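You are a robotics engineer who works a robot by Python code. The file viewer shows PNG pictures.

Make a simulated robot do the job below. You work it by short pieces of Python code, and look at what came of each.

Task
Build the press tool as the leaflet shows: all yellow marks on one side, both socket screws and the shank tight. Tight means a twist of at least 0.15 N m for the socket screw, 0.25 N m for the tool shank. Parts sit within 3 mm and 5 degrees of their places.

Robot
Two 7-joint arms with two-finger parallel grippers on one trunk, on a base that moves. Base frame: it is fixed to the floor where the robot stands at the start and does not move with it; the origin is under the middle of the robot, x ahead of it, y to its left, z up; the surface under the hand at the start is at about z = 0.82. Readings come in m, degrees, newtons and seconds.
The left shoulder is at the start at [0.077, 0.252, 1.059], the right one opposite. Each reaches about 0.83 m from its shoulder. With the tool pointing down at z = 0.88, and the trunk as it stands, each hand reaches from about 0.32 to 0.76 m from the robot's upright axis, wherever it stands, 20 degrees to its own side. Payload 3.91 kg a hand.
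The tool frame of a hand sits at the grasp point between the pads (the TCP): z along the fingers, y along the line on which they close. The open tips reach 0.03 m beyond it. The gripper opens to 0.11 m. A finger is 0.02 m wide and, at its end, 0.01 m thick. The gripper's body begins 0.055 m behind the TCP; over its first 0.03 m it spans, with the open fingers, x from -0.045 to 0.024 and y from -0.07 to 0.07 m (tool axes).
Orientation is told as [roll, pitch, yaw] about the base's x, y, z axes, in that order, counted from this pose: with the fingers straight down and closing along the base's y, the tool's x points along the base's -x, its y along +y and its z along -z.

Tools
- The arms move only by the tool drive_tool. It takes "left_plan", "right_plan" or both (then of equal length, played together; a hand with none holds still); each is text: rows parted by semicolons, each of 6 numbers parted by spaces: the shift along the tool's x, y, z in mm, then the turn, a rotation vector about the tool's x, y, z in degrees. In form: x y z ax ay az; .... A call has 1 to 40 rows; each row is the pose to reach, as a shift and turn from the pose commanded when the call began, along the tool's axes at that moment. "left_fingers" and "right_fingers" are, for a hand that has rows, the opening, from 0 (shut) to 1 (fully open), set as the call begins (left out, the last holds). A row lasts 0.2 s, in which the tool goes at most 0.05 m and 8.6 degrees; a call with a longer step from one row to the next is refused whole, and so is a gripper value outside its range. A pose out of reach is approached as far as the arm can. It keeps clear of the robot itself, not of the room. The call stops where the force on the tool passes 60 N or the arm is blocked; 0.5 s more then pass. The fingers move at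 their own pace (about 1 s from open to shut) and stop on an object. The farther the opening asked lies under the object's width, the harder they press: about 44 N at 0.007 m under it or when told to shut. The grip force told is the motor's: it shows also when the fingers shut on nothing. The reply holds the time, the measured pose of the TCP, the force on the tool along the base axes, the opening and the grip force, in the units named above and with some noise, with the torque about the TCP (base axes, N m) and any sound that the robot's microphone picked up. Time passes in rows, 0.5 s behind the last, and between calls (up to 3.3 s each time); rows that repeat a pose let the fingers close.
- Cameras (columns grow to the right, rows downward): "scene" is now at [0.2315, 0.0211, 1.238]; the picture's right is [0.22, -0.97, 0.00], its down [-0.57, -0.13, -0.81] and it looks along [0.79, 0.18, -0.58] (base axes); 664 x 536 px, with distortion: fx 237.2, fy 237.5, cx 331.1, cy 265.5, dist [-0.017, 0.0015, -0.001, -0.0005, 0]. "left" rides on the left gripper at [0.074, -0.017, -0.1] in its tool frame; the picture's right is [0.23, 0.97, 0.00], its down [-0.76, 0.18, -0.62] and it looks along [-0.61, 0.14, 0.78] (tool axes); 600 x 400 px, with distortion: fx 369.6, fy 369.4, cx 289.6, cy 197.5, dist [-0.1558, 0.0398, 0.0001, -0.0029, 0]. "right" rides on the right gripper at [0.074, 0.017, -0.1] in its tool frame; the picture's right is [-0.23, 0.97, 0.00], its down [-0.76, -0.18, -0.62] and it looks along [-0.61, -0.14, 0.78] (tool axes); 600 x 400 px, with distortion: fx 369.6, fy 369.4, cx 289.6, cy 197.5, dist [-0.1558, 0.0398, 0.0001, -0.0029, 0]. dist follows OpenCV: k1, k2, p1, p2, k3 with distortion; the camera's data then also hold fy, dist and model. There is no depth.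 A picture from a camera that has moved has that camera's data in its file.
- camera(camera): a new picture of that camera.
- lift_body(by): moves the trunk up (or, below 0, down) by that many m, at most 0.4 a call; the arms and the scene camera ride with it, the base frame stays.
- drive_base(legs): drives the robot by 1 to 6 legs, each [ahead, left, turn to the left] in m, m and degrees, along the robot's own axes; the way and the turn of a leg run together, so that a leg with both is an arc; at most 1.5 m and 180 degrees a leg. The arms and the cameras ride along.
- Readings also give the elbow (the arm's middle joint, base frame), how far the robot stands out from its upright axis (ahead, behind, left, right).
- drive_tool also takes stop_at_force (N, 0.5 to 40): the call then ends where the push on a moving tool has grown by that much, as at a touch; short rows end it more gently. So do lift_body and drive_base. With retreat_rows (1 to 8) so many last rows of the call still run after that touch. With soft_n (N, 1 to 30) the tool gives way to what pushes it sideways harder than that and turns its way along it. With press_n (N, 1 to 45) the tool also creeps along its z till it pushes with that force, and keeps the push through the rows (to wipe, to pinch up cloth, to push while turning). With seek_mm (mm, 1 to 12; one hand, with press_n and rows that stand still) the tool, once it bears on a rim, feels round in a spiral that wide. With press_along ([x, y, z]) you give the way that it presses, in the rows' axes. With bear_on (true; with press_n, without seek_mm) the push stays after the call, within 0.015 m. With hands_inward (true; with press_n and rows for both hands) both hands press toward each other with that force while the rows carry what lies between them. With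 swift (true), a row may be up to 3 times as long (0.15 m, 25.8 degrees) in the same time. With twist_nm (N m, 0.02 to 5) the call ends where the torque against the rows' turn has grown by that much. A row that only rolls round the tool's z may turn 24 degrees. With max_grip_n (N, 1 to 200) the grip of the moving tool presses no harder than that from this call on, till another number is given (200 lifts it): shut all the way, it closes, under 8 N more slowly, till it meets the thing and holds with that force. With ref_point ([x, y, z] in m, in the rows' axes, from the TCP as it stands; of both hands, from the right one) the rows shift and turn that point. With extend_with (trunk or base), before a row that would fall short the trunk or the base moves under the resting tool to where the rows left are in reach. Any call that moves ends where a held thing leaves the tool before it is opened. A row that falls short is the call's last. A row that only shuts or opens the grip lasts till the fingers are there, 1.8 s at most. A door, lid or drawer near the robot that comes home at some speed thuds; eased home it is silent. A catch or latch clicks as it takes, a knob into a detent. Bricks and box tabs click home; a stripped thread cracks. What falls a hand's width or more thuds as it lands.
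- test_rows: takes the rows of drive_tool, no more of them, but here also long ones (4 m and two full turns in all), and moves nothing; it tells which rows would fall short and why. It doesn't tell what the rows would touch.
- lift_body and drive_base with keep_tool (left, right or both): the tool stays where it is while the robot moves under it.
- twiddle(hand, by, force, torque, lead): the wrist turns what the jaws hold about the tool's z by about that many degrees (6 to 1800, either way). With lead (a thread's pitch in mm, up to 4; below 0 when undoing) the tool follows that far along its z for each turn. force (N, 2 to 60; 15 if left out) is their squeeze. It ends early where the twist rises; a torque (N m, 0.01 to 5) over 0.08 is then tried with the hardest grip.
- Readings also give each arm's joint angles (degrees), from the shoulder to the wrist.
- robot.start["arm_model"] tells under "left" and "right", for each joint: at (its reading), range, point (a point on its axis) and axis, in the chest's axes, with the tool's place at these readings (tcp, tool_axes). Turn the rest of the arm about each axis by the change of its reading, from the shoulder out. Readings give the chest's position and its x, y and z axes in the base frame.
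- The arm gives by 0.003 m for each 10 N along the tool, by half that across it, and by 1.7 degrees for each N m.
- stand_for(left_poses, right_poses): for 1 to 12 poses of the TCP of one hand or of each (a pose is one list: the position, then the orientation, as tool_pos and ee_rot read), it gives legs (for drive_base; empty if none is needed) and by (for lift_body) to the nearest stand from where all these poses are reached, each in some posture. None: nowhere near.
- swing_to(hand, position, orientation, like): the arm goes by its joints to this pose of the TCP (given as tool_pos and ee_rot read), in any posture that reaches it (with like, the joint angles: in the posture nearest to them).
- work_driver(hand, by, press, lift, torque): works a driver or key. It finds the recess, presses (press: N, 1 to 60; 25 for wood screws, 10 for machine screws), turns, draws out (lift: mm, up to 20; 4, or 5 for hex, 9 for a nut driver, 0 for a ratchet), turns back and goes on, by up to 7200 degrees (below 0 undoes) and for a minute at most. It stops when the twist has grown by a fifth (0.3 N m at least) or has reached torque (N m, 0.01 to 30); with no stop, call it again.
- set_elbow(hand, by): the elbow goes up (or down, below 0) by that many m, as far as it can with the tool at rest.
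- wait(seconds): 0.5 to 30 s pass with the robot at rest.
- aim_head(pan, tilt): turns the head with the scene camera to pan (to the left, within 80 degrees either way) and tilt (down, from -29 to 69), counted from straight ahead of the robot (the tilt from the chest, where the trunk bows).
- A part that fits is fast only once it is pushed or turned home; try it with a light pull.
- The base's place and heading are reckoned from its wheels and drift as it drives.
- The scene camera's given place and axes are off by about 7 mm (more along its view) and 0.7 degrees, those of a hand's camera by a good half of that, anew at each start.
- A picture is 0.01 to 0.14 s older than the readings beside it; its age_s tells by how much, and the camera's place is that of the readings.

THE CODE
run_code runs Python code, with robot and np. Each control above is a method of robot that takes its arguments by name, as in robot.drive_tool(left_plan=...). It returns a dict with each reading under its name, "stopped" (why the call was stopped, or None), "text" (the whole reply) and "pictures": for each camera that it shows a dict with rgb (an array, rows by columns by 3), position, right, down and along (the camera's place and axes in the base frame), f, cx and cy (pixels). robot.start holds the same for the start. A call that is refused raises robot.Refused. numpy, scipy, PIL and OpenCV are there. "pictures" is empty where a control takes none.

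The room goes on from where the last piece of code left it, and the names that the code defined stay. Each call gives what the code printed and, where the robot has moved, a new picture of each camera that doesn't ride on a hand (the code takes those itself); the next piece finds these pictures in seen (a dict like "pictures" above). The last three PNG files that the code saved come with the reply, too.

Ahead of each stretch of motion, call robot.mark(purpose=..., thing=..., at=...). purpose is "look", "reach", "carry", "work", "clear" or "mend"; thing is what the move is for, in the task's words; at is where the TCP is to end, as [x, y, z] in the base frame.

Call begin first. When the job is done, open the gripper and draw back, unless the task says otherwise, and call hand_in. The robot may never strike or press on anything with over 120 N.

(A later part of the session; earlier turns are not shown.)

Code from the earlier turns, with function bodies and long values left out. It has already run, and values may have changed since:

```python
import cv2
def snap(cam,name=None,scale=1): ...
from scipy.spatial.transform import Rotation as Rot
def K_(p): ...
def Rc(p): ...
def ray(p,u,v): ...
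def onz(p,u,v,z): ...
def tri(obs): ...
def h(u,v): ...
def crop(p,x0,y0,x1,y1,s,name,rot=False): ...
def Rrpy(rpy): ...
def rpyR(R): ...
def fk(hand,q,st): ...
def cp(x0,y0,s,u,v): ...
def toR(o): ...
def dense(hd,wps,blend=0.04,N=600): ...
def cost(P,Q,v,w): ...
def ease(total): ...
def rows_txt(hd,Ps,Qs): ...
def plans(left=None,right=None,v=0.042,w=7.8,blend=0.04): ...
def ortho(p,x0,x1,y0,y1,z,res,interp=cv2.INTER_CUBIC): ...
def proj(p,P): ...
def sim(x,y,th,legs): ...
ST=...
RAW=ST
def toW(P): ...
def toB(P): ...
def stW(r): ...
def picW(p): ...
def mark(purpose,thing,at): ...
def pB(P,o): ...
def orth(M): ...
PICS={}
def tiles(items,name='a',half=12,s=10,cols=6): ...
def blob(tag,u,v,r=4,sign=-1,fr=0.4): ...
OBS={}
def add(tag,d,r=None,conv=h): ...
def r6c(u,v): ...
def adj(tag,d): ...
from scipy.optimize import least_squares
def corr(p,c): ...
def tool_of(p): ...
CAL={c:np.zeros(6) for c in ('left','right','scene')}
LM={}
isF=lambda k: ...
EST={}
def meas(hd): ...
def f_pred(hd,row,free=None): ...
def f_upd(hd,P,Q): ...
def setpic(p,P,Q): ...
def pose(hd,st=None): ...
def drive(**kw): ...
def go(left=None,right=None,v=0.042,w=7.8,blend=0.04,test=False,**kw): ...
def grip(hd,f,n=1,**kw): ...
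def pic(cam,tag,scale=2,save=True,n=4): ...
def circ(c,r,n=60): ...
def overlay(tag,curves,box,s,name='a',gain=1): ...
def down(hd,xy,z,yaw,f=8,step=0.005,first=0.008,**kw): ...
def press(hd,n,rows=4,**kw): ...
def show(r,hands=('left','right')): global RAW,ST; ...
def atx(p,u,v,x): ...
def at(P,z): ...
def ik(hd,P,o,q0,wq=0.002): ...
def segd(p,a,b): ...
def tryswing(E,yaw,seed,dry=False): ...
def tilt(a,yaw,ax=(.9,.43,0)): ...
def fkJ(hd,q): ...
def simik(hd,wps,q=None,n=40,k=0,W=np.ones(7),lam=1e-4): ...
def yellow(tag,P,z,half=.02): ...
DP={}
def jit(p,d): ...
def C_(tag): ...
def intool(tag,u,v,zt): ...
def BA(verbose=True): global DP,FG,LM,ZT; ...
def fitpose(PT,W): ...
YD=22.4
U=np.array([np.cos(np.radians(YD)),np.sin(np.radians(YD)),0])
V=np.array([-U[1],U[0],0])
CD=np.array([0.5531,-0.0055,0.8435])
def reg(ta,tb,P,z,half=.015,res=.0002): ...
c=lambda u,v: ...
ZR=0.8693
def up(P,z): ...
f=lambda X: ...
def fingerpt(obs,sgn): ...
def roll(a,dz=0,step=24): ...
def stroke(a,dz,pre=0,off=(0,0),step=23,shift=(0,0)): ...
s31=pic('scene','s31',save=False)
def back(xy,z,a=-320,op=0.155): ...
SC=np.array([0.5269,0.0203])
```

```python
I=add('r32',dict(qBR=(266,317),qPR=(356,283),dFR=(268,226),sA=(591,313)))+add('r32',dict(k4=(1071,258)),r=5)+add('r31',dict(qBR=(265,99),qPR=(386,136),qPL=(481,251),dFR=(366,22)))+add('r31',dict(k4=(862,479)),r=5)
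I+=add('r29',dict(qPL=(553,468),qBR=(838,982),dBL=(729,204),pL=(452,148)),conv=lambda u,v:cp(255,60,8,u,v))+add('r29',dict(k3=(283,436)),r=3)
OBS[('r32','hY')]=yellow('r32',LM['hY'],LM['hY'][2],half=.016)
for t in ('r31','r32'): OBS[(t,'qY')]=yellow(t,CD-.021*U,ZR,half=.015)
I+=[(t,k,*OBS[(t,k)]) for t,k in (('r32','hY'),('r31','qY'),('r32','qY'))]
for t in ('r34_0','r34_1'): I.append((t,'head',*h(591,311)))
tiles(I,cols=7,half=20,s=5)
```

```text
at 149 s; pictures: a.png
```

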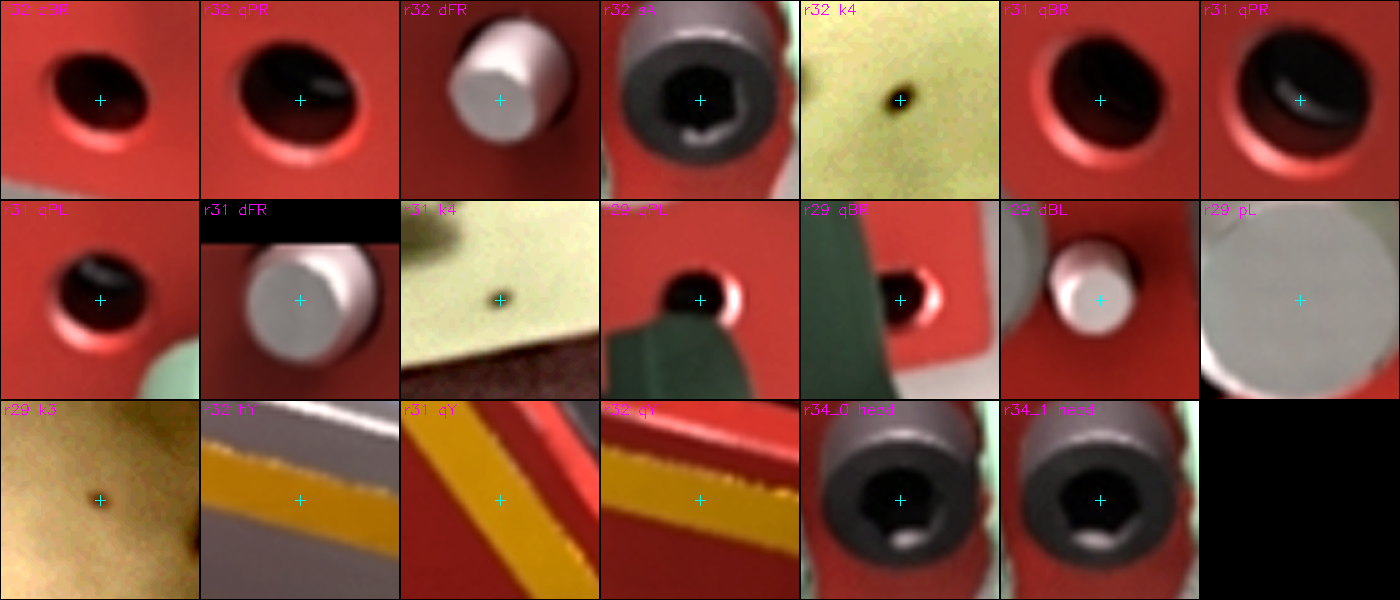

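```python
adj('r32',dict(qBR=(-.6,0),qPR=(-.3,.6),dFR=(-.8,1),sA=(0,0)));adj('r31',dict(qBR=(-.4,.4),qPR=(-.3,.6),qPL=(-.5,.3),dFR=(-.8,2.3)))
p=PICS['r31'];P,Q=tool_of(p);setpic(p,np.array([.5277,.0192,.9052]),Q)
SD=BA()
for k in 'qBR qPR qPL qY dFR hFL hBR hBL hFR pL pR'.split(): print(k,LM[k],(SD[k]*1e3).round(1))
print(DP['r32'],DP['r31'],DP['r29'])
def reg(ta,tb,P,z,half=.015,res=.0002,ch=None):
    ims=[cv2.GaussianBlur(ortho(C_(t),P[0]-half,P[0]+half,P[1]-half,P[1]+half,z,res).astype(np.float32),(0,0),1.5) for t in (ta,tb)]
    if ch is None: ch=int(ims[0].reshape(-1,3).std(0).argmax())
    cc,M=cv2.findTransformECC(ims[0][...,ch].copy(),ims[1][...,ch].copy(),np.eye(2,3,dtype=np.float32),cv2.MOTION_TRANSLATION,(3,200,1e-6),None,1)
    return np.array([-M[1,2],-M[0,2],0])*res,cc
def solve(tag,Ps,uvs,sp=.001,sr=.001):
    p=PICS[tag]
    f=lambda d:np.r_[(proj(corr(jit(p,d),CAL[p['cam']]),Ps)-np.array(uvs)).ravel()/.3,d[:3]/sp,d[3:]/sr]
    s=least_squares(f,np.zeros(6),x_scale=.001,loss='soft_l1',f_scale=2);DP[tag]=s.x;return np.abs(s.fun[:-6]).max()*.3
def locate(tag,ref,names):
    uv=[proj(C_(tag),LM[k]+reg(ref,tag,LM[k],LM[k][2],half=.013 if k[1]=='Y' else .007)[0])[0] for k in names]
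    return solve(tag,[LM[k] for k in names],uv)
def onaxis(tag,uv,xy):
    q=C_(tag);o=q['position'];d=ray(q,*uv);t=(np.array(xy[:2])-o[:2])@d[:2]/(d[:2]@d[:2]);return o+t*d
print('r32',onaxis('r32',OBS[('r32','sA')],LM['hFL']))
for t,o in (('r34_0',(0,.7)),('r34_1',(-.3,.9))):
    e=locate(t,'r32',['qBR','qPR','qY','hY','k4']);print(t,round(e,2),tool_of(jit(PICS[t],DP[t]))[0],onaxis(t,np.array(h(591,311))+o,LM['hFL']))
for t in ('r33','r35_0','r35_1'):
    e=locate(t,'r31',['qBR','qPR','qPL','qY','k4']);print(t,round(e,2),tool_of(jit(PICS[t],DP[t]))[0],DP[t][:3]*1e3)
tiles([(t,'head',*h(587,313)) for t in ('r31','r33','r35_0','r35_1')],cols=4,half=28,s=6)
```

```text
l1 {'C-': (1.0, -0.4)}
l21 {'hY': (-1.1, -0.4)}
r29 {'qPL': (0.5, 6.8), 'qBR': (3.2, -3.2)}
r31 {'qBR': (1.6, -0.5), 'dFR': (-1.2, 0.2), 'k4': (1.7, 0.3)}
r32 {'qBR': (-2.6, 0.4), 'dFR': (0.6, -1.3)}
r4 {'k4': (-1.1, 0.3)}
s6 {'pL': (-1.1, -0.9)}
left [-2.33 -2.59  2.64] [-0.09 -0.16  0.24] sd [0.23 0.64 0.79] [0.1  0.07 0.07]
right [-2.44 -1.53 -2.97] [0.2  0.21 0.44] sd [0.25 0.59 0.74] [0.09 0.08 0.06]
scene [  1.96  -5.21 -13.17] [-0.06  0.27 -0.45] sd [1.25 1.86 0.94] [0.23 0.11 0.06]
finger [0.0096 0.001  0.0304 0.0099 0.0146 0.0009] table 0.8192010605531326
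qBR [ 0.5847 -0.0328  0.8603] [1.7 0.5 2.5]
qPR [ 0.5662 -0.0181  0.8541] [1.5 0.4 2.6]
qPL [0.5498 0.0057 0.8685] [0.5 1.7 3.1]
qY [ 0.5389 -0.0121  0.8565] [1.  0.4 2.4]
dFR [ 0.5612 -0.0415  0.8607] [1.5 0.4 2.7]
hFL [0.5274 0.0206 0.8414] [0.3 0.3 1. ]
hBR [ 0.5792 -0.0317  0.8415] [0.3 0.3 1. ]
hBL [0.5543 0.0316 0.8415] [0.3 0.3 1. ]
hFR [ 0.5549 -0.0407  0.8415] [0.3 0.3 1. ]
pL [0.5274 0.0583 0.9452] [0.3 0.6 1.4]
pR [ 0.577  -0.0691  0.9452] [1.3 0.5 1.4]
[ 0.0002  0.     -0.0014  0.0009  0.     -0.0034] [ 0.0016 -0.0025  0.0009  0.0008  0.0006  0.0013] [ 0.001   0.0007  0.0002  0.0016 -0.0009  0.0022]
r32 [0.5274 0.0206 0.8776]
r34_0 0.61 [0.527  0.0196 0.903 ] [0.5274 0.0207 0.8766]
r34_1 0.44 [0.5267 0.0194 0.9023] [0.5274 0.0206 0.8755]
r33 0.76 [0.5294 0.0169 0.9042] [ 2.4303 -3.5572  1.7492]
r35_0 0.56 [0.5292 0.017  0.9038] [ 2.347  -3.5386  2.1442]
Traceback (most recent call last):
  File "code78", line 25, in <module>
    e=locate(t,'r31',['qBR','qPR','qPL','qY','k4']);print(t,round(e,2),tool_of(jit(PICS[t],DP[t]))[0],DP[t][:3]*1e3)
  File "code78", line 17, in locate
    uv=[proj(C_(tag),LM[k]+reg(ref,tag,LM[k],LM[k][2],half=.013 if k[1]=='Y' else .007)[0])[0] for k in names]
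                           ~~~^^^^^^^^^^^^^^^^^^^^^^^^^^^^^^^^^^^^^^^^^^^^^^^^^^^^^^^^^
  File "code78", line 10, in reg
    cc,M=cv2.findTransformECC(ims[0][...,ch].copy(),ims[1][...,ch].copy(),np.eye(2,3,dtype=np.float32),cv2.MOTION_TRANSLATION,(3,200,1e-6),None,1)
         ~~~~~~~~~~~~~~~~~~~~^^^^^^^^^^^^^^^^^^^^^^^^^^^^^^^^^^^^^^^^^^^^^^^^^^^^^^^^^^^^^^^^^^^^^^^^^^^^^^^^^^^^^^^^^^^^^^^^^^^^^^^^^^^^^^^^^^^^^
cv2.error: OpenCV(4.12.0) /io/opencv/modules/video/src/ecc.cpp:574: error: (-7:Iterations do not converge) NaN encountered. in function 'findTransformECC'
at 149 s; pictures: none, as the robot has not moved
```

```python
for k in ('qBR','qPR','qY','dFR'): LM[k]=onz(C_('r32'),*OBS[('r32',k)],ZR+(.005 if k=='dFR' else 0))
SD=BA();SD=BA()
for k in 'qBR qPR qPL qY dFR hFL hBR hBL hFR pL pR'.split(): print(k,LM[k],(SD[k]*1e3).round(1))
print(DP['r32'],DP['r31'],DP['r29'])
print('r32',onaxis('r32',OBS[('r32','sA')],LM['hFL']))
for t,o in (('r34_0',(0,.7)),('r34_1',(-.3,.9))):
    e=locate(t,'r32',['qBR','qPR','qY','hY','k4']);print(t,round(e,2),tool_of(jit(PICS[t],DP[t]))[0],onaxis(t,np.array(h(591,311))+o,LM['hFL']))
for t in ('r33','r35_0','r35_1'):
    e=locate(t,'r31',['qBR','qPR','qPL','qY']);print(t,round(e,2),tool_of(jit(PICS[t],DP[t]))[0],DP[t][:3]*1e3)
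tiles([(t,'head',*h(587,313)) for t in ('r31','r33','r35_0','r35_1')],cols=4,half=28,s=6)
```

```text
left [-2.23 -1.32  1.44] [-0.1  -0.2   0.24] sd [0.23 0.57 0.71] [0.1  0.07 0.07]
right [-2.2  -0.05 -3.98] [0.24 0.14 0.43] sd [0.24 0.52 0.66] [0.08 0.07 0.06]
scene [  2.26  -6.04 -14.2 ] [-0.01  0.28 -0.44] sd [1.14 1.8  0.88] [0.23 0.11 0.06]
finger [ 0.0095  0.0008  0.0282  0.0096  0.0146 -0.0009] table 0.8213366513066438
left [-2.23 -1.32  1.44] [-0.1  -0.2   0.24] sd [0.23 0.57 0.71] [0.1  0.07 0.07]
right [-2.2  -0.05 -3.98] [0.24 0.14 0.43] sd [0.24 0.52 0.66] [0.08 0.07 0.06]
scene [  2.26  -6.04 -14.2 ] [-0.01  0.28 -0.44] sd [1.14 1.8  0.88] [0.23 0.11 0.06]
finger [ 0.0095  0.0008  0.0282  0.0096  0.0146 -0.0009] table 0.8213366534685872
qBR [ 0.5794 -0.0317  0.8697] [0.4 0.2 1. ]
qPR [ 0.5593 -0.0193  0.8693] [0.5 0.3 1.2]
qPL [0.5479 0.0082 0.8696] [0.3 0.3 0.9]
qY [ 0.5347 -0.0135  0.8702] [0.4 0.3 1.2]
dFR [ 0.5543 -0.0406  0.8764] [0.5 0.3 1.2]
hFL [0.5274 0.0203 0.8435] [0.3 0.3 0.9]
hBR [ 0.5792 -0.032   0.8435] [0.3 0.3 0.9]
hBL [0.5542 0.0313 0.8436] [0.3 0.2 0.9]
hFR [ 0.5549 -0.041   0.8436] [0.3 0.3 0.9]
pL [0.527  0.0565 0.9454] [0.3 0.4 1. ]
pR [ 0.5788 -0.0692  0.9454] [1.  0.4 1.1]
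[ 0.0004 -0.0002 -0.      0.0001 -0.0005 -0.001 ] [-0.0005  0.      0.     -0.0001  0.0004  0.0007] [ 0.0001 -0.0002 -0.0001  0.0003 -0.0009  0.0007]
r32 [0.5274 0.0203 0.8817]
r34_0 0.53 [0.5272 0.0193 0.9044] [0.5274 0.0203 0.8807]
r34_1 0.41 [0.5269 0.0192 0.9037] [0.5274 0.0202 0.8797]
r33 0.33 [0.5271 0.0192 0.9039] [ 0.105  -1.2601  1.4296]
r35_0 0.35 [0.5271 0.0194 0.903 ] [ 0.2328 -1.0977  1.3304]
r35_1 0.26 [0.5271 0.019  0.9028] [ 1.2222 -0.412   1.3061]
at 149 s; pictures: a.png
```

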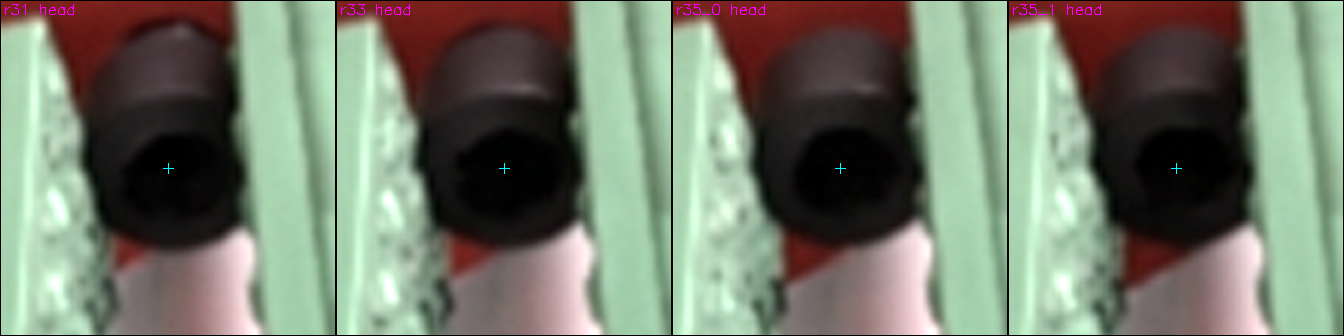

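```python
EST['right']['P']=EST['right']['P']+DP['r35_1'][:3];EST['right']['vP'][:]=.0002**2
SC=LM['hFL'][:2].copy()
back(SC,0.9015)
r36=pic('right','r36',save=False);e=locate('r36','r32',['qBR','qPR','qY','hY']);print(e,tool_of(jit(r36,DP['r36']))[0])
assert not ST['stopped'] and np.abs(ST['right_force']).max()<3
grip('right',0)
drive(right_plan=stroke(320,1.0,pre=0.0,step=16),twist_nm=0.2)
r37=pic('right','r37');print(RAW['text'][-420:])
```

```text
t 150.5 stopped: None {"right joints allow a turn about the tool's z of": [10.0, -330.0]}
  right cmd [0.5274 0.0203 0.9015] [-0.05 -0.02 92.31] meas [0.5282 0.02   0.9006] [-0.1 -0.  92.3] F [-0.2 -0.  -0.9] T [-0.04 -0.04  0.  ] w 0.0172 g 0.0 
     q [127.5, 7.8, -91.3, 80.9, -85.1, 90.1, 161.1] elb [ 0.41 -0.27  1.09]
t 153.6 stopped: None {"right joints allow a turn about the tool's z of": [330.0, -10.0]}
  right cmd [0.5281 0.0214 0.9017] [-0.04  0.   52.4 ] meas [0.5285 0.0208 0.9008] [-0.   0.  52.4] F [0.59 0.51 0.2 ] T [ 0.02 -0.01  0.  ] w 0.0172 g 0.0 
     q [124.0, 7.7, -86.4, 80.8, -89.2, 93.9, -158.9] elb [ 0.41 -0.27  1.07]
0.3259170190042369 [0.5272 0.0204 0.9018]
t 154.2 stopped: None {'right_mean force': array([ 0.1 , -0.28, -0.26]), "right joints allow a turn about the tool's z of": [330.0, -10.0]}
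  right cmd [0.5281 0.0214 0.9017] [-0.04  0.   52.4 ] meas [0.5286 0.0207 0.9008] [-0.1  0.  52.4] F [ 0.5  -0.09 -0.2 ] T [-0.03 -0.05 -0.01] w 0.0118 g 44.1 
     q [124.0, 7.7, -86.4, 80.8, -89.2, 93.9, -158.8] elb [ 0.41 -0.27  1.07]
t 158.9 stopped: None {"right joints allow a turn about the tool's z of": [10.0, -330.0]}
  right cmd [0.5277 0.0211 0.9005] [ 0.21  0.04 92.16] meas [0.5279 0.0212 0.8999] [ 0.3  0.  92.1] F [ 0.01 -0.3  -0.1 ] T [ 0.   -0.01 -0.01] w 0.0118 g 43.2 
     q [127.1, 7.7, -90.7, 80.6, -85.3, 90.7, 161.2] elb [ 0.41 -0.27  1.09]
 161.2]
right_elbow: [0.7381, 0.2603, 1.0852]
right joints allow a turn about the tool's z of: [10.0, -330.0]
trunk travel left (down, up): [-0.32, 0.194]
robot x, y, heading: [1.1429, -0.0161, 178.6]
stands out: [0.672, 0.312, 0.491, 0.327]
chest position: [1.0821, -0.0159, 1.0675]
chest axes: [[-0.843, 0.0159, -0.5377], [-0.0188, -0.9998, 0.0], [-0.5376, 0.0101, 0.8432]]
head pan, tilt: [-0.1, 42.1]
stops so far: 1
at 159 s; pictures: scene, r37.png
```

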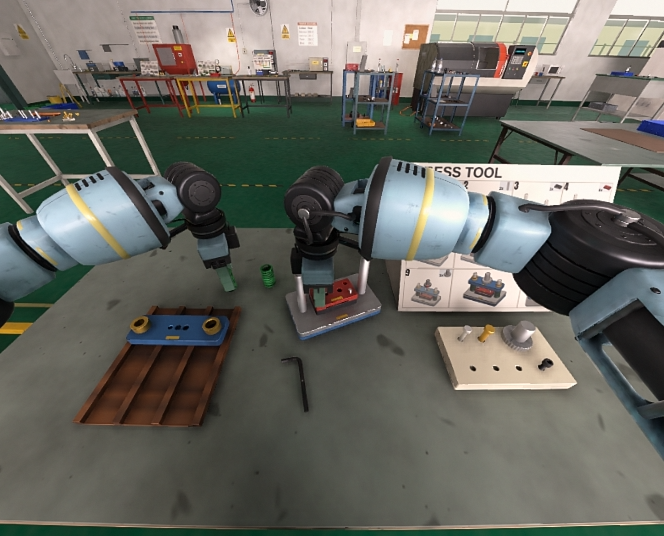

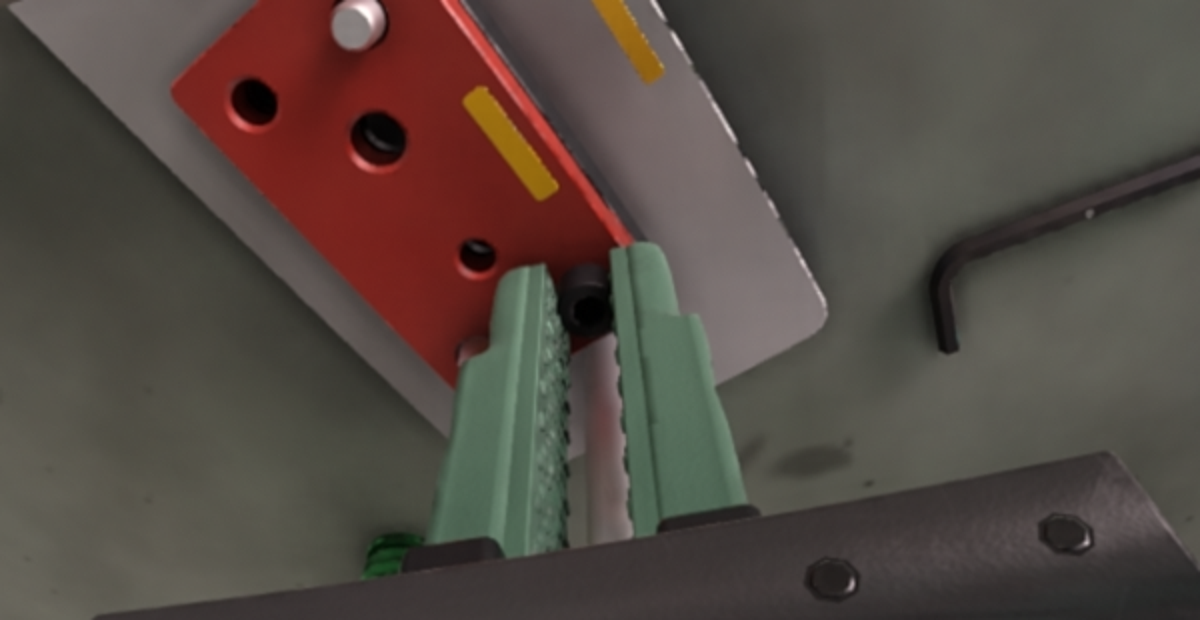

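```python
_fupd=f_upd;FREEZE=set()
def f_upd(hd,P,Q):
    if hd in FREEZE:
        e=EST[hd]
        if e['vQ'][2]>4:
            e['Q']=toR(float(rpyR(Q)[2]));e['vQ'][:]=.05**2
        return P-e['P'],np.zeros(3)
    return _fupd(hd,P,Q)
FREEZE.add('right');EST['right']['P']=np.array([.5272,.0204,.9008])
back(SC,0.9012)
r38=pic('right','r38',save=False);e=locate('r38','r32',['qBR','qPR','qY','hY']);print(e,tool_of(jit(r38,DP['r38']))[0])
def headz(t,ref='r32',z0=.8817,guess=None,xy=None):
    xy=LM['hFL'] if xy is None else xy;best=[]
    A=ortho(C_(ref),xy[0]-.008,xy[0]+.008,xy[1]-.008,xy[1]+.008,z0,.0002).astype(float)[...,0]
    yy,xx=np.mgrid[:A.shape[0],:A.shape[1]];rr=np.hypot(yy-40,xx-40)*.2;m=(rr>4.3)&(rr<7.3)
    for z in np.arange(.874,.885,.0001):
        B=ortho(C_(t),xy[0]-.008,xy[0]+.008,xy[1]-.008,xy[1]+.008,z,.0002).astype(float)[...,0];best.append((np.corrcoef(A[m],B[m])[0,1],z))
    return max(best)
for t in ('r34_0','r34_1','r36','r38'): print(t,headz(t))
tiles([(t,'head',*proj(C_(t),up(LM['hFL'],.8776))[0]) for t in ('r32','r34_0','r34_1','r36','r38')],cols=5,half=28,s=5)
```

```text
t 159.5 stopped: None {"right joints allow a turn about the tool's z of": [10.0, -330.0]}
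  right cmd [0.5274 0.0203 0.9012] [ 0.21  0.04 92.16] meas [0.5277 0.0209 0.8996] [ 0.3 -0.  92.5] F [0.08 0.7  0.3 ] T [-0.01 -0.06  0.  ] w 0.0166 g 0.0 
     q [127.1, 7.6, -90.7, 80.4, -85.3, 90.7, 160.6] elb [ 0.41 -0.26  1.08]
t 162.9 stopped: None {"right joints allow a turn about the tool's z of": [330.0, -10.0]}
  right cmd [0.5274 0.0203 0.9012] [ 0.13  0.16 52.16] meas [0.5286 0.0209 0.8998] [-0.2  0.4 52.3] F [-0.29 -0.31 -0.3 ] T [-0.01 -0.   -0.02] w 0.0166 g 0.1 
     q [123.8, 7.4, -86.3, 80.4, -89.4, 94.4, -159.0] elb [ 0.42 -0.27  1.07]
0.37770768073440314 [0.5275 0.0205 0.9007]
r34_0 (np.float64(0.9733795152138423), np.float64(0.8805999999999993))
r34_1 (np.float64(0.9845858793691402), np.float64(0.8795999999999994))
r36 (np.float64(0.9318601719763517), np.float64(0.8785999999999995))
r38 (np.float64(0.896840452032676), np.float64(0.8779999999999996))
at 163 s; pictures: scene, a.png
```

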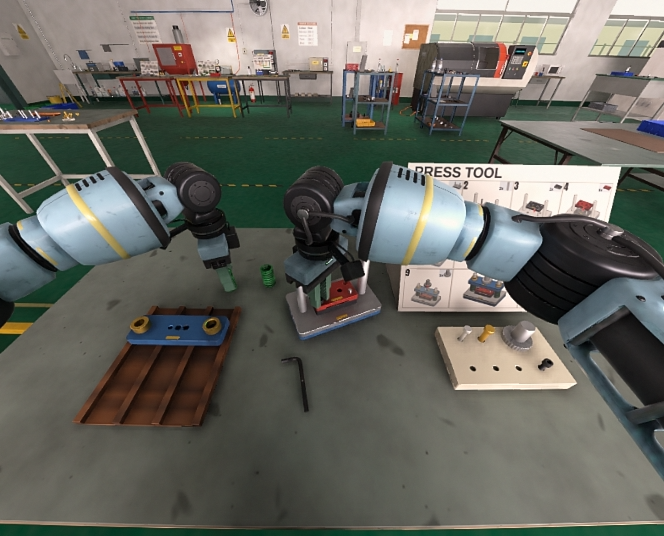

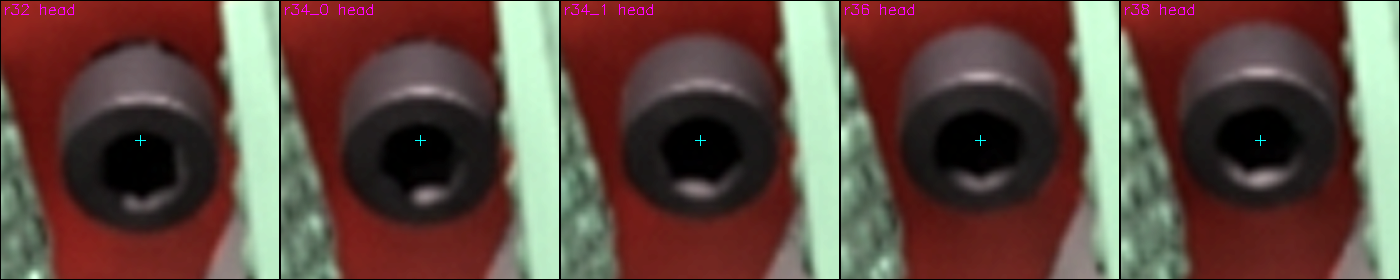

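```python
EST['right']['P']=np.array([.5275,.0205,.9007]);EST['right']['Q']=toR(52.3)
grip('right',0)
drive(right_plan=stroke(320,0.4,pre=0.0,step=16),twist_nm=0.2)
r39=pic('right','r39');print(RAW['text'][-300:])
```

```text
t 163.4 stopped: None {'right_mean force': array([-0.23, -0.71, -0.21]), "right joints allow a turn about the tool's z of": [330.0, -10.0]}
  right cmd [0.5275 0.0205 0.9007] [ 0.   0.  52.3] meas [0.5282 0.0209 0.8996] [ 0.1  0.4 52.5] F [-0.59 -0.21  0.1 ] T [ 0.   -0.01  0.02] w 0.0119 g 44.0 
     q [123.7, 7.5, -86.2, 80.4, -89.3, 94.4, -159.1] elb [ 0.41 -0.26  1.07]
t 167.2 stopped: stopped in row 14 (right hand): the torque grew by the amount asked; the commanded pose is now the measured one {"right joints allow a turn about the tool's z of": [130.0, -210.0]}
  right cmd [0.5275 0.0205 0.9003] [   0.      0.   -144.38] meas [0.5286 0.021  0.8991] [  -0.1   -0.3 -144.4] F [-0.54  1.59 -0.2 ] T [ 0.02  0.03 -0.09] w 0.0118 g 43.6 
     q [125.6, 7.5, -88.5, 80.3, -87.2, 92.5, 37.7] elb [ 0.41 -0.26  1.08]
1, 0.327]
chest position: [1.0821, -0.0143, 1.068]
chest axes: [[-0.8427, 0.0159, -0.5382], [-0.0188, -0.9998, 0.0], [-0.5381, 0.0101, 0.8428]]
head pan, tilt: [-0.1, 42.1]
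stops so far: 1
stopped in row 14 (right hand): the torque grew by the amount asked; the commanded pose is now the measured one
at 167 s; pictures: scene, r39.png
```

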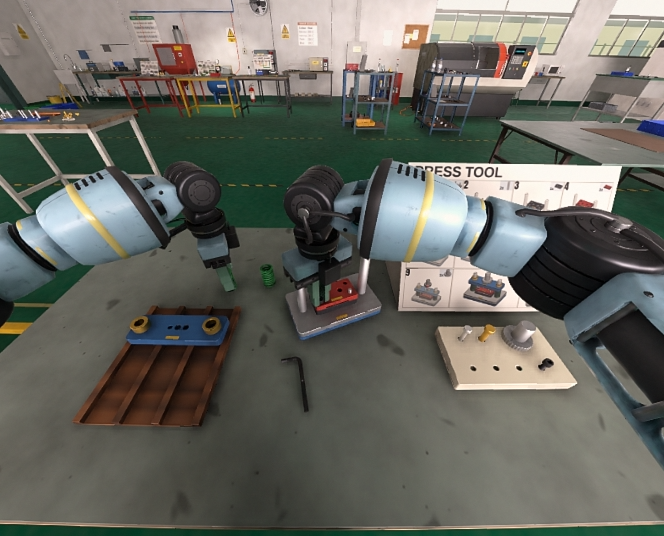

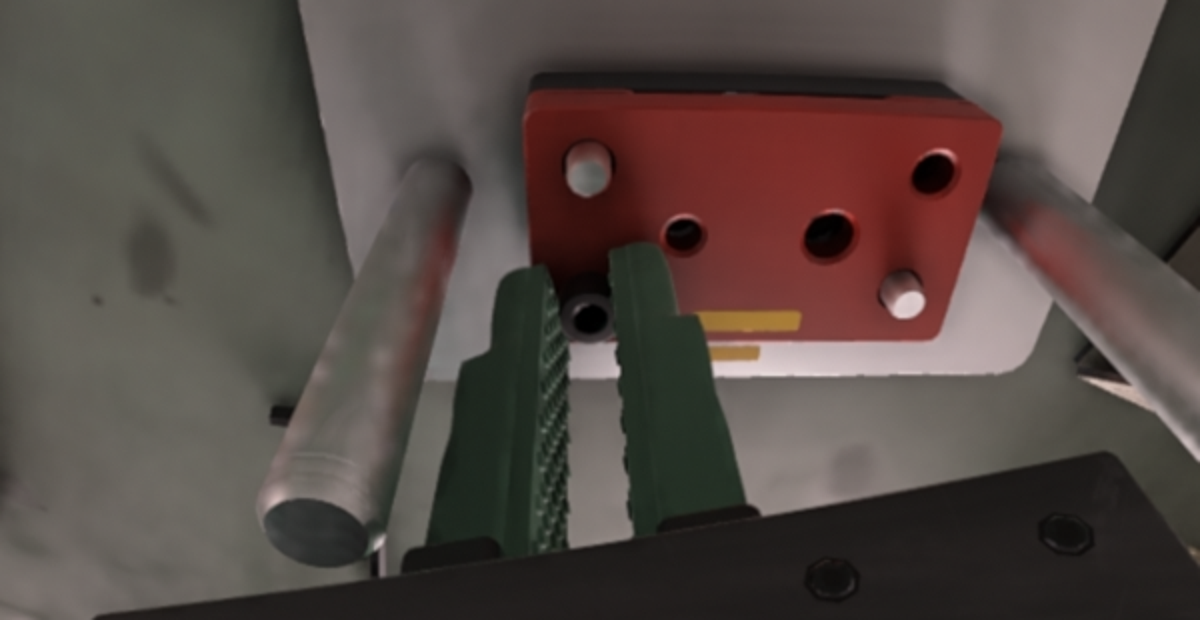

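```python
drive(right_plan='; '.join('0 0 0 0 0 %.1f'%a for a in (2,4,6,8,10)),twist_nm=0.45)
r40=pic('right','r40')
tiles([(t,'head',*h(588,315)) for t in ('r39','r40')],cols=2,half=20,s=10)
```

```text
t 169.2 stopped: None {"right joints allow a turn about the tool's z of": [120.0, -220.0]}
  right cmd [0.5275 0.0205 0.9003] [   0.      0.   -154.38] meas [0.5281 0.0205 0.8997] [   0.1   -0.2 -153.7] F [ 0.91 -0.48 -0.2 ] T [ 0.   -0.04  0.26] w 0.0118 g 43.7 
     q [125.6, 7.5, -88.6, 80.3, -87.2, 92.5, 46.9] elb [ 0.41 -0.26  1.08]
at 169 s; pictures: scene, r40.png, a.png
```

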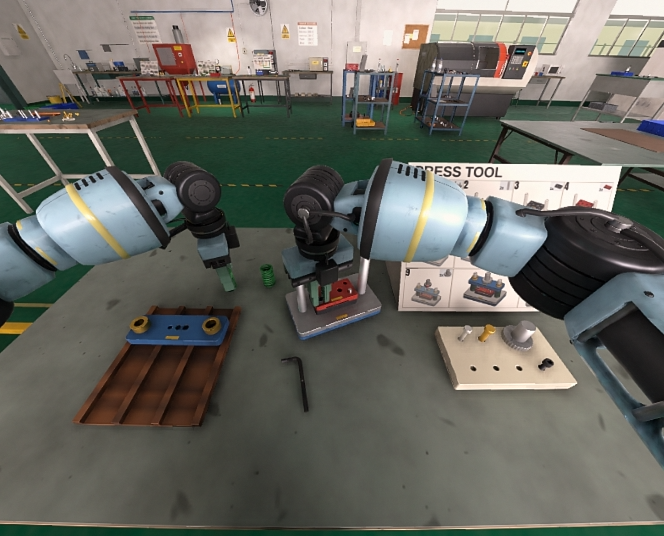

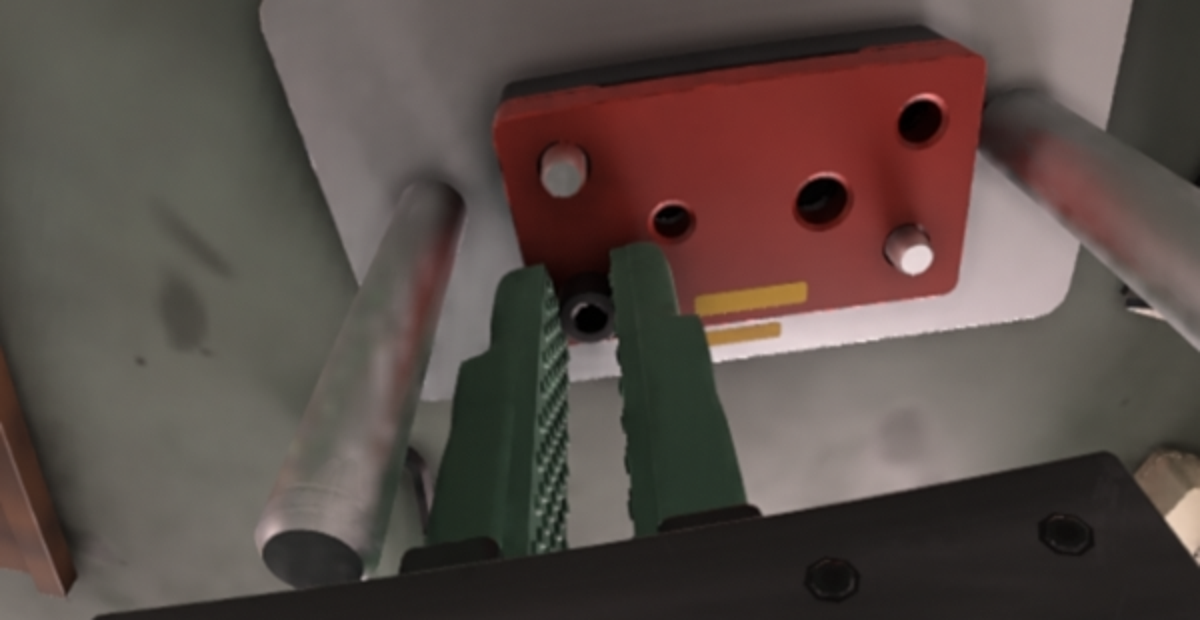

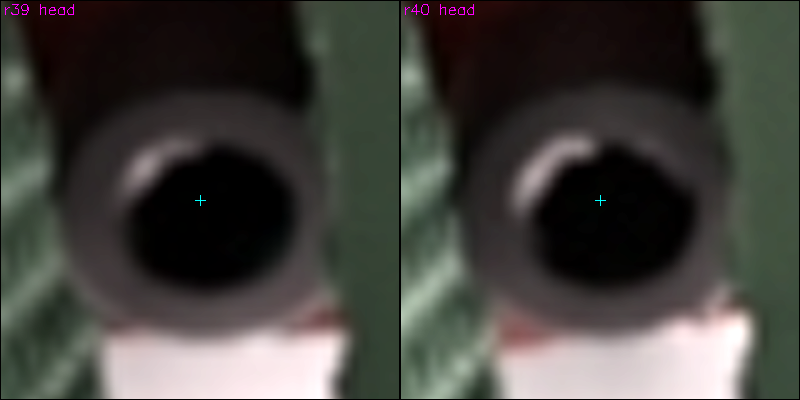

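```python
P,Q=pose('right');mark('clear','first socket screw',at(P,0.94))
grip('right',0.175);assert ST['right_grip_width']>0.017
FREEZE.clear();EST['right']['vP'][:]=.0006**2;EST['right']['vQ'][:]=.25**2
s=LM['sc2']+.0004*U;mark('reach','second socket screw',at(s,0.888))
go(right=[(at(P,0.94),Q),(at(P-.06*U-.04*V,0.95),None),(at(s,0.945),YD-90),(at(s,0.91),YD-90)],blend=.025)
r41=pic('right','r41')
overlay('r41',[circ(LM['sc2'],.0062),circ(up(LM['sc1'],.842),.0053)],(250,10,350,160),6,gain=1.5)
```

```text
t 169.8 stopped: None {'right_mean force': array([-0.04, -0.71, -0.37]), "right joints allow a turn about the tool's z of": [120.0, -220.0]}
  right cmd [0.5275 0.0205 0.9003] [   0.      0.   -154.38] meas [0.528  0.0217 0.8987] [  -0.    -0.2 -154.2] F [-0.2 -0.  -0.5] T [-0.01 -0.01 -0.04] w 0.0186 g 0.1 
     q [125.6, 7.5, -88.6, 80.4, -87.2, 92.4, 47.5] elb [ 0.41 -0.26  1.08]
t 173.2 stopped: None {"right joints allow a turn about the tool's z of": [230.0, -100.0]}
  right cmd [ 0.4067 -0.3672  0.9097] [ -0.16  -0.01 -67.41] meas [ 0.4076 -0.3675  0.9091] [ -0.2  -0.  -67.4] F [-0.89 -0.52  0.5 ] T [-0.02 -0.02 -0.05] w 0.0186 g 0.1 
     q [119.9, 77.8, -78.4, 124.6, -85.4, 97.8, -65.2] elb [ 0.18 -0.57  1.06]
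at 173 s; pictures: scene, r41.png, a.png
```

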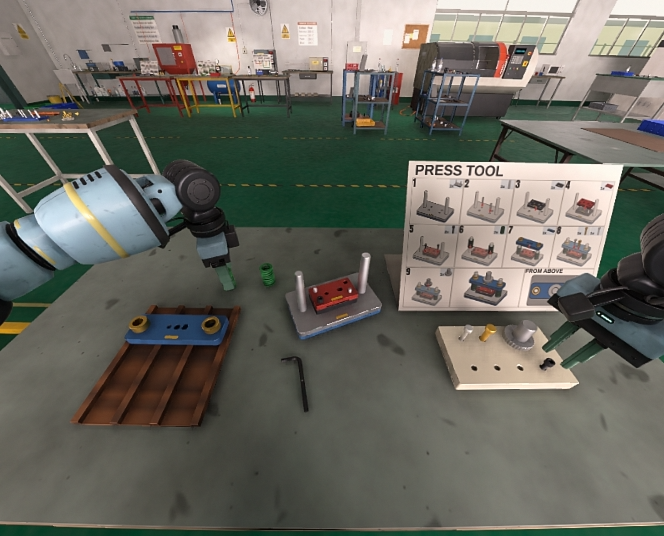

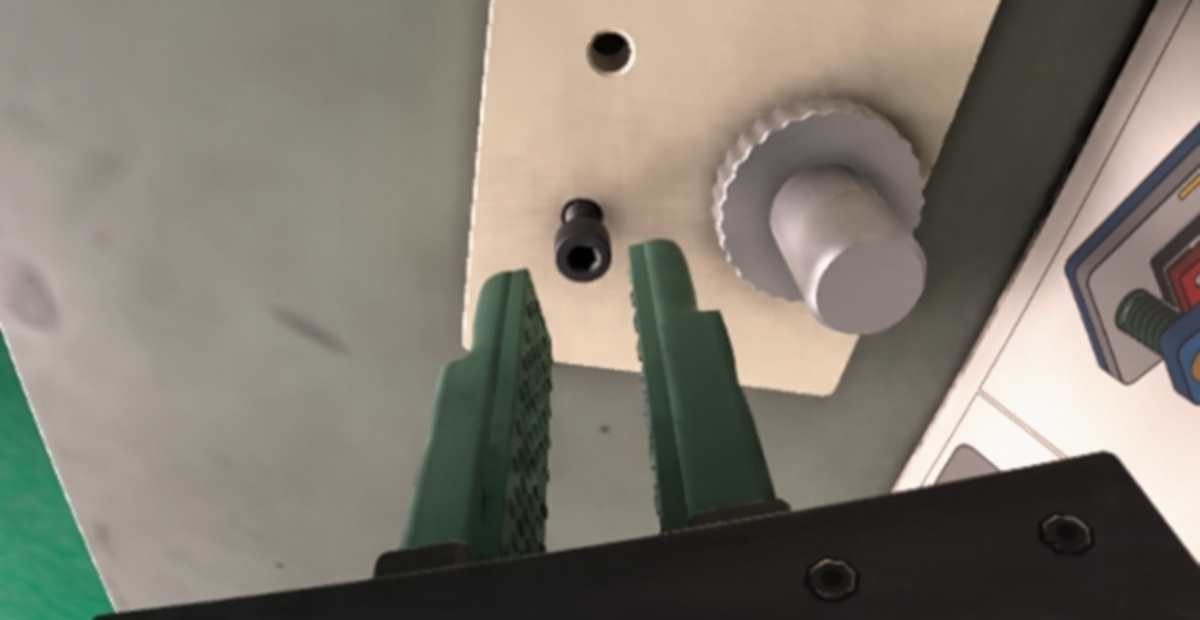

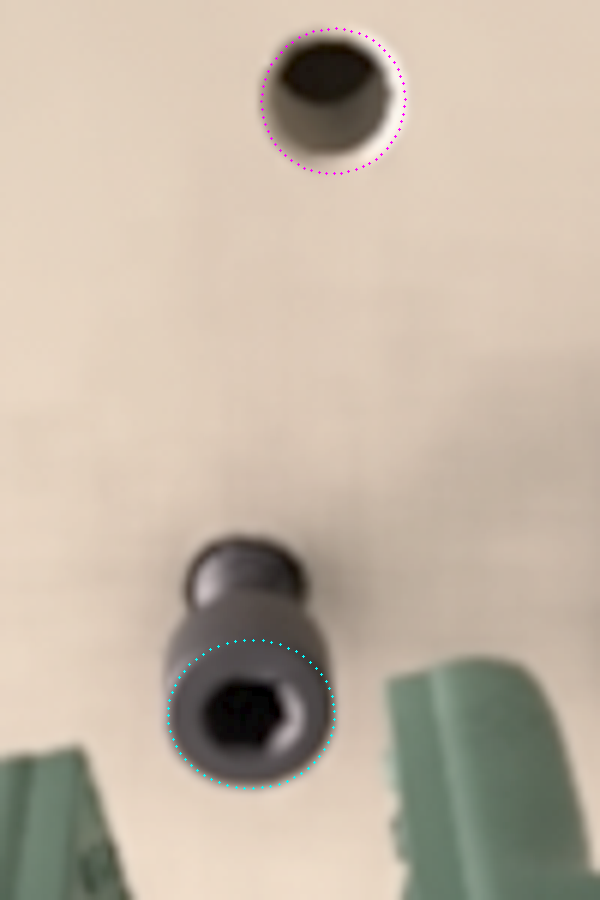

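```python
s=LM['sc2']+.0003*U
go(right=[(at(s,0.897),YD-90),(at(s,0.8885),YD-90)],v=.02);grip('right',0)
r42=pic('right','r42',save=False);assert 0.009<ST['right_grip_width']<0.0135
ZS=pose('right')[0][2]-LM['sc2'][2]
P,_=pose('right');H=LM['hBR']+.0004*U
wr=[(at(P,0.965),YD-90),(at(H-.08*U,0.975),None),(at(H,0.975),None),(at(H,0.955),YD-90)]
print(simik('right',wr)[-1].round(0))
t=robot.test_rows(**plans(right=wr,blend=.03))['text'];assert t.startswith('every'),t
mark('carry','second socket screw, to the back-right hole',at(H,0.905))
go(right=wr,blend=.03,v=.04)
r43=pic('right','r43')
P,Q=pose('right');s=P+Q@[0,-.0004,ZS]
overlay('r43',[circ(LM['qBR'],.0055),circ(LM['qPR'],.0062),circ(LM['qPL'],.0047),circ(LM['dFR'],.003),circ(s,.0062),circ(s-[0,0,.037],.0035)],(200,10,350,180),6,gain=1.8)
```

```text
t 174.2 stopped: None {"right joints allow a turn about the tool's z of": [230.0, -100.0]}
  right cmd [ 0.4063 -0.3667  0.8889] [ -0.11  -0.04 -67.47] meas [ 0.4072 -0.3664  0.8882] [ -0.2  -0.1 -67.3] F [ 0.62 -0.79  0.4 ] T [-0.01 -0.01  0.05] w 0.0186 g 0.0 
     q [119.5, 78.2, -82.4, 125.2, -87.9, 94.3, -65.2] elb [ 0.18 -0.57  1.06]
t 174.8 stopped: None {'right_mean force': array([-0.18, -0.36,  0.22]), "right joints allow a turn about the tool's z of": [230.0, -100.0]}
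  right cmd [ 0.4062 -0.3665  0.8888] [ -0.14  -0.04 -67.56] meas [ 0.4068 -0.3663  0.8878] [ -0.2  -0.  -67.7] F [-0.28 -0.71 -0.5 ] T [ 0.    0.   -0.03] w 0.0114 g 44.3 
     q [119.5, 78.2, -82.4, 125.1, -87.9, 94.3, -64.9] elb [ 0.18 -0.57  1.06]
[129.  11. -84.  71. -86.  99. -51.]
t 178.0 stopped: None {"right joints allow a turn about the tool's z of": [220.0, -120.0]}
  right cmd [ 0.5795 -0.0321  0.9558] [ -0.     0.01 -67.64] meas [ 0.5806 -0.0319  0.9559] [ -0.    0.  -67.7] F [ 0.11 -0.6  -0.6 ] T [ 0.01  0.   -0.01] w 0.0114 g 43.9 
     q [128.2, 10.8, -83.1, 71.1, -87.3, 99.4, -51.1] elb [ 0.41 -0.29  1.1 ]
at 178 s; pictures: scene, r43.png, a.png
```

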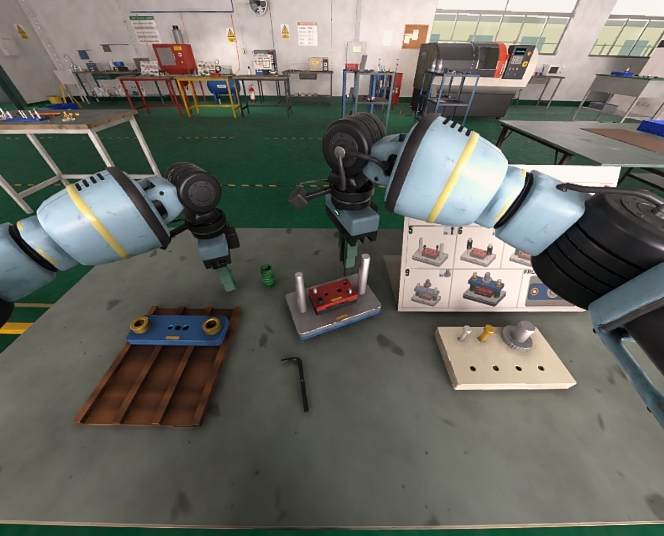

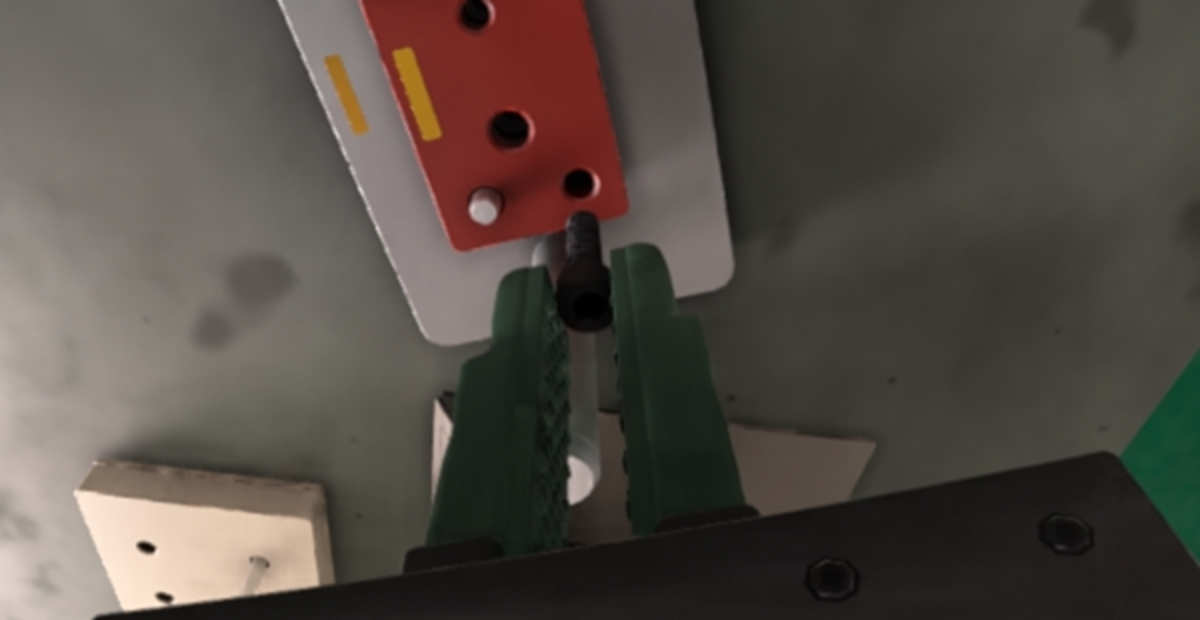

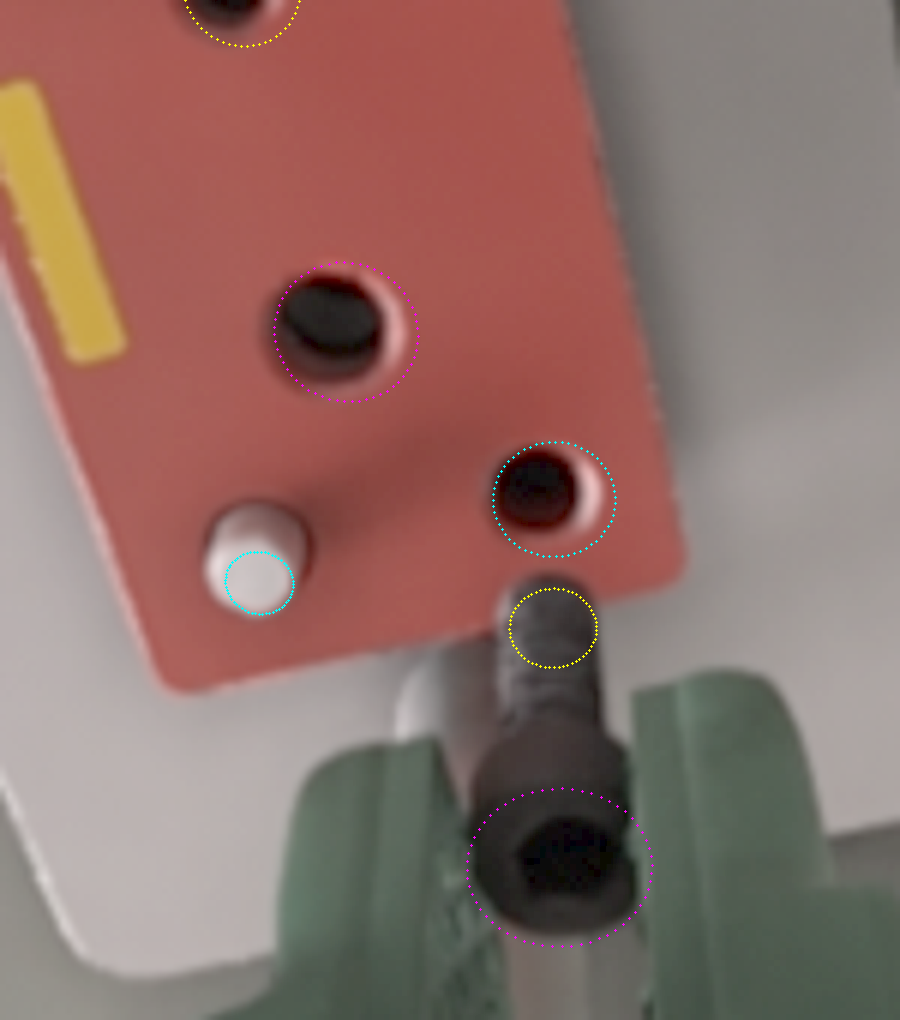

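```python
c=lambda u,v:cp(200,10,6,u,v)
print(solve('r43',[LM['qBR'],LM['qPR'],LM['dFR'],LM['qY'],LM['hY']],[c(545,494),c(339,328),c(254,583),yellow('r43',LM['qY'],LM['qY'][2],half=.014),yellow('r43',LM['hY'],LM['hY'][2],half=.014)],sp=.0006),DP['r43'])
EST['right']['P']+=DP['r43'][:3];EST['right']['vP'][:]=.00025**2
t=intool('r43',*c(559,858),ZS);print(t*1e3)
SC=(LM['hBR'][:2]+LM['qBR'][:2])/2
T=up(SC,0)-toR(YD-90)@[t[0],t[1],0]
mark('work','second socket screw, into its hole',at(T,0.906))
down('right',T,0.9025,YD-90,f=4,step=.005)
r44=pic('right','r44')
```

```text
0.6157270078740993 [ 0.0007 -0.0004 -0.0004 -0.0001 -0.0005 -0.0003]
[ 0.8635 -0.2137 23.6679]
t 180.9 stopped: stopped in row 11 (right hand): the force on the tool changed by as much as was asked; the commanded pose now lies on the row's line, as far along as the tool got {"right joints allow a turn about the tool's z of": [220.0, -120.0]}
  right cmd [ 0.5796 -0.0332  0.9073] [ -0.03  -0.02 -67.64] meas [ 0.58   -0.0327  0.9063] [ -0.1  -0.1 -67.7] F [-1.29 -0.23  0.6 ] T [-0.02  0.08  0.05] w 0.0114 g 44.1 
     q [123.7, 11.6, -85.2, 73.2, -90.2, 95.3, -50.3] elb [ 0.41 -0.29  1.07]
at 181 s; pictures: scene, r44.png
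```

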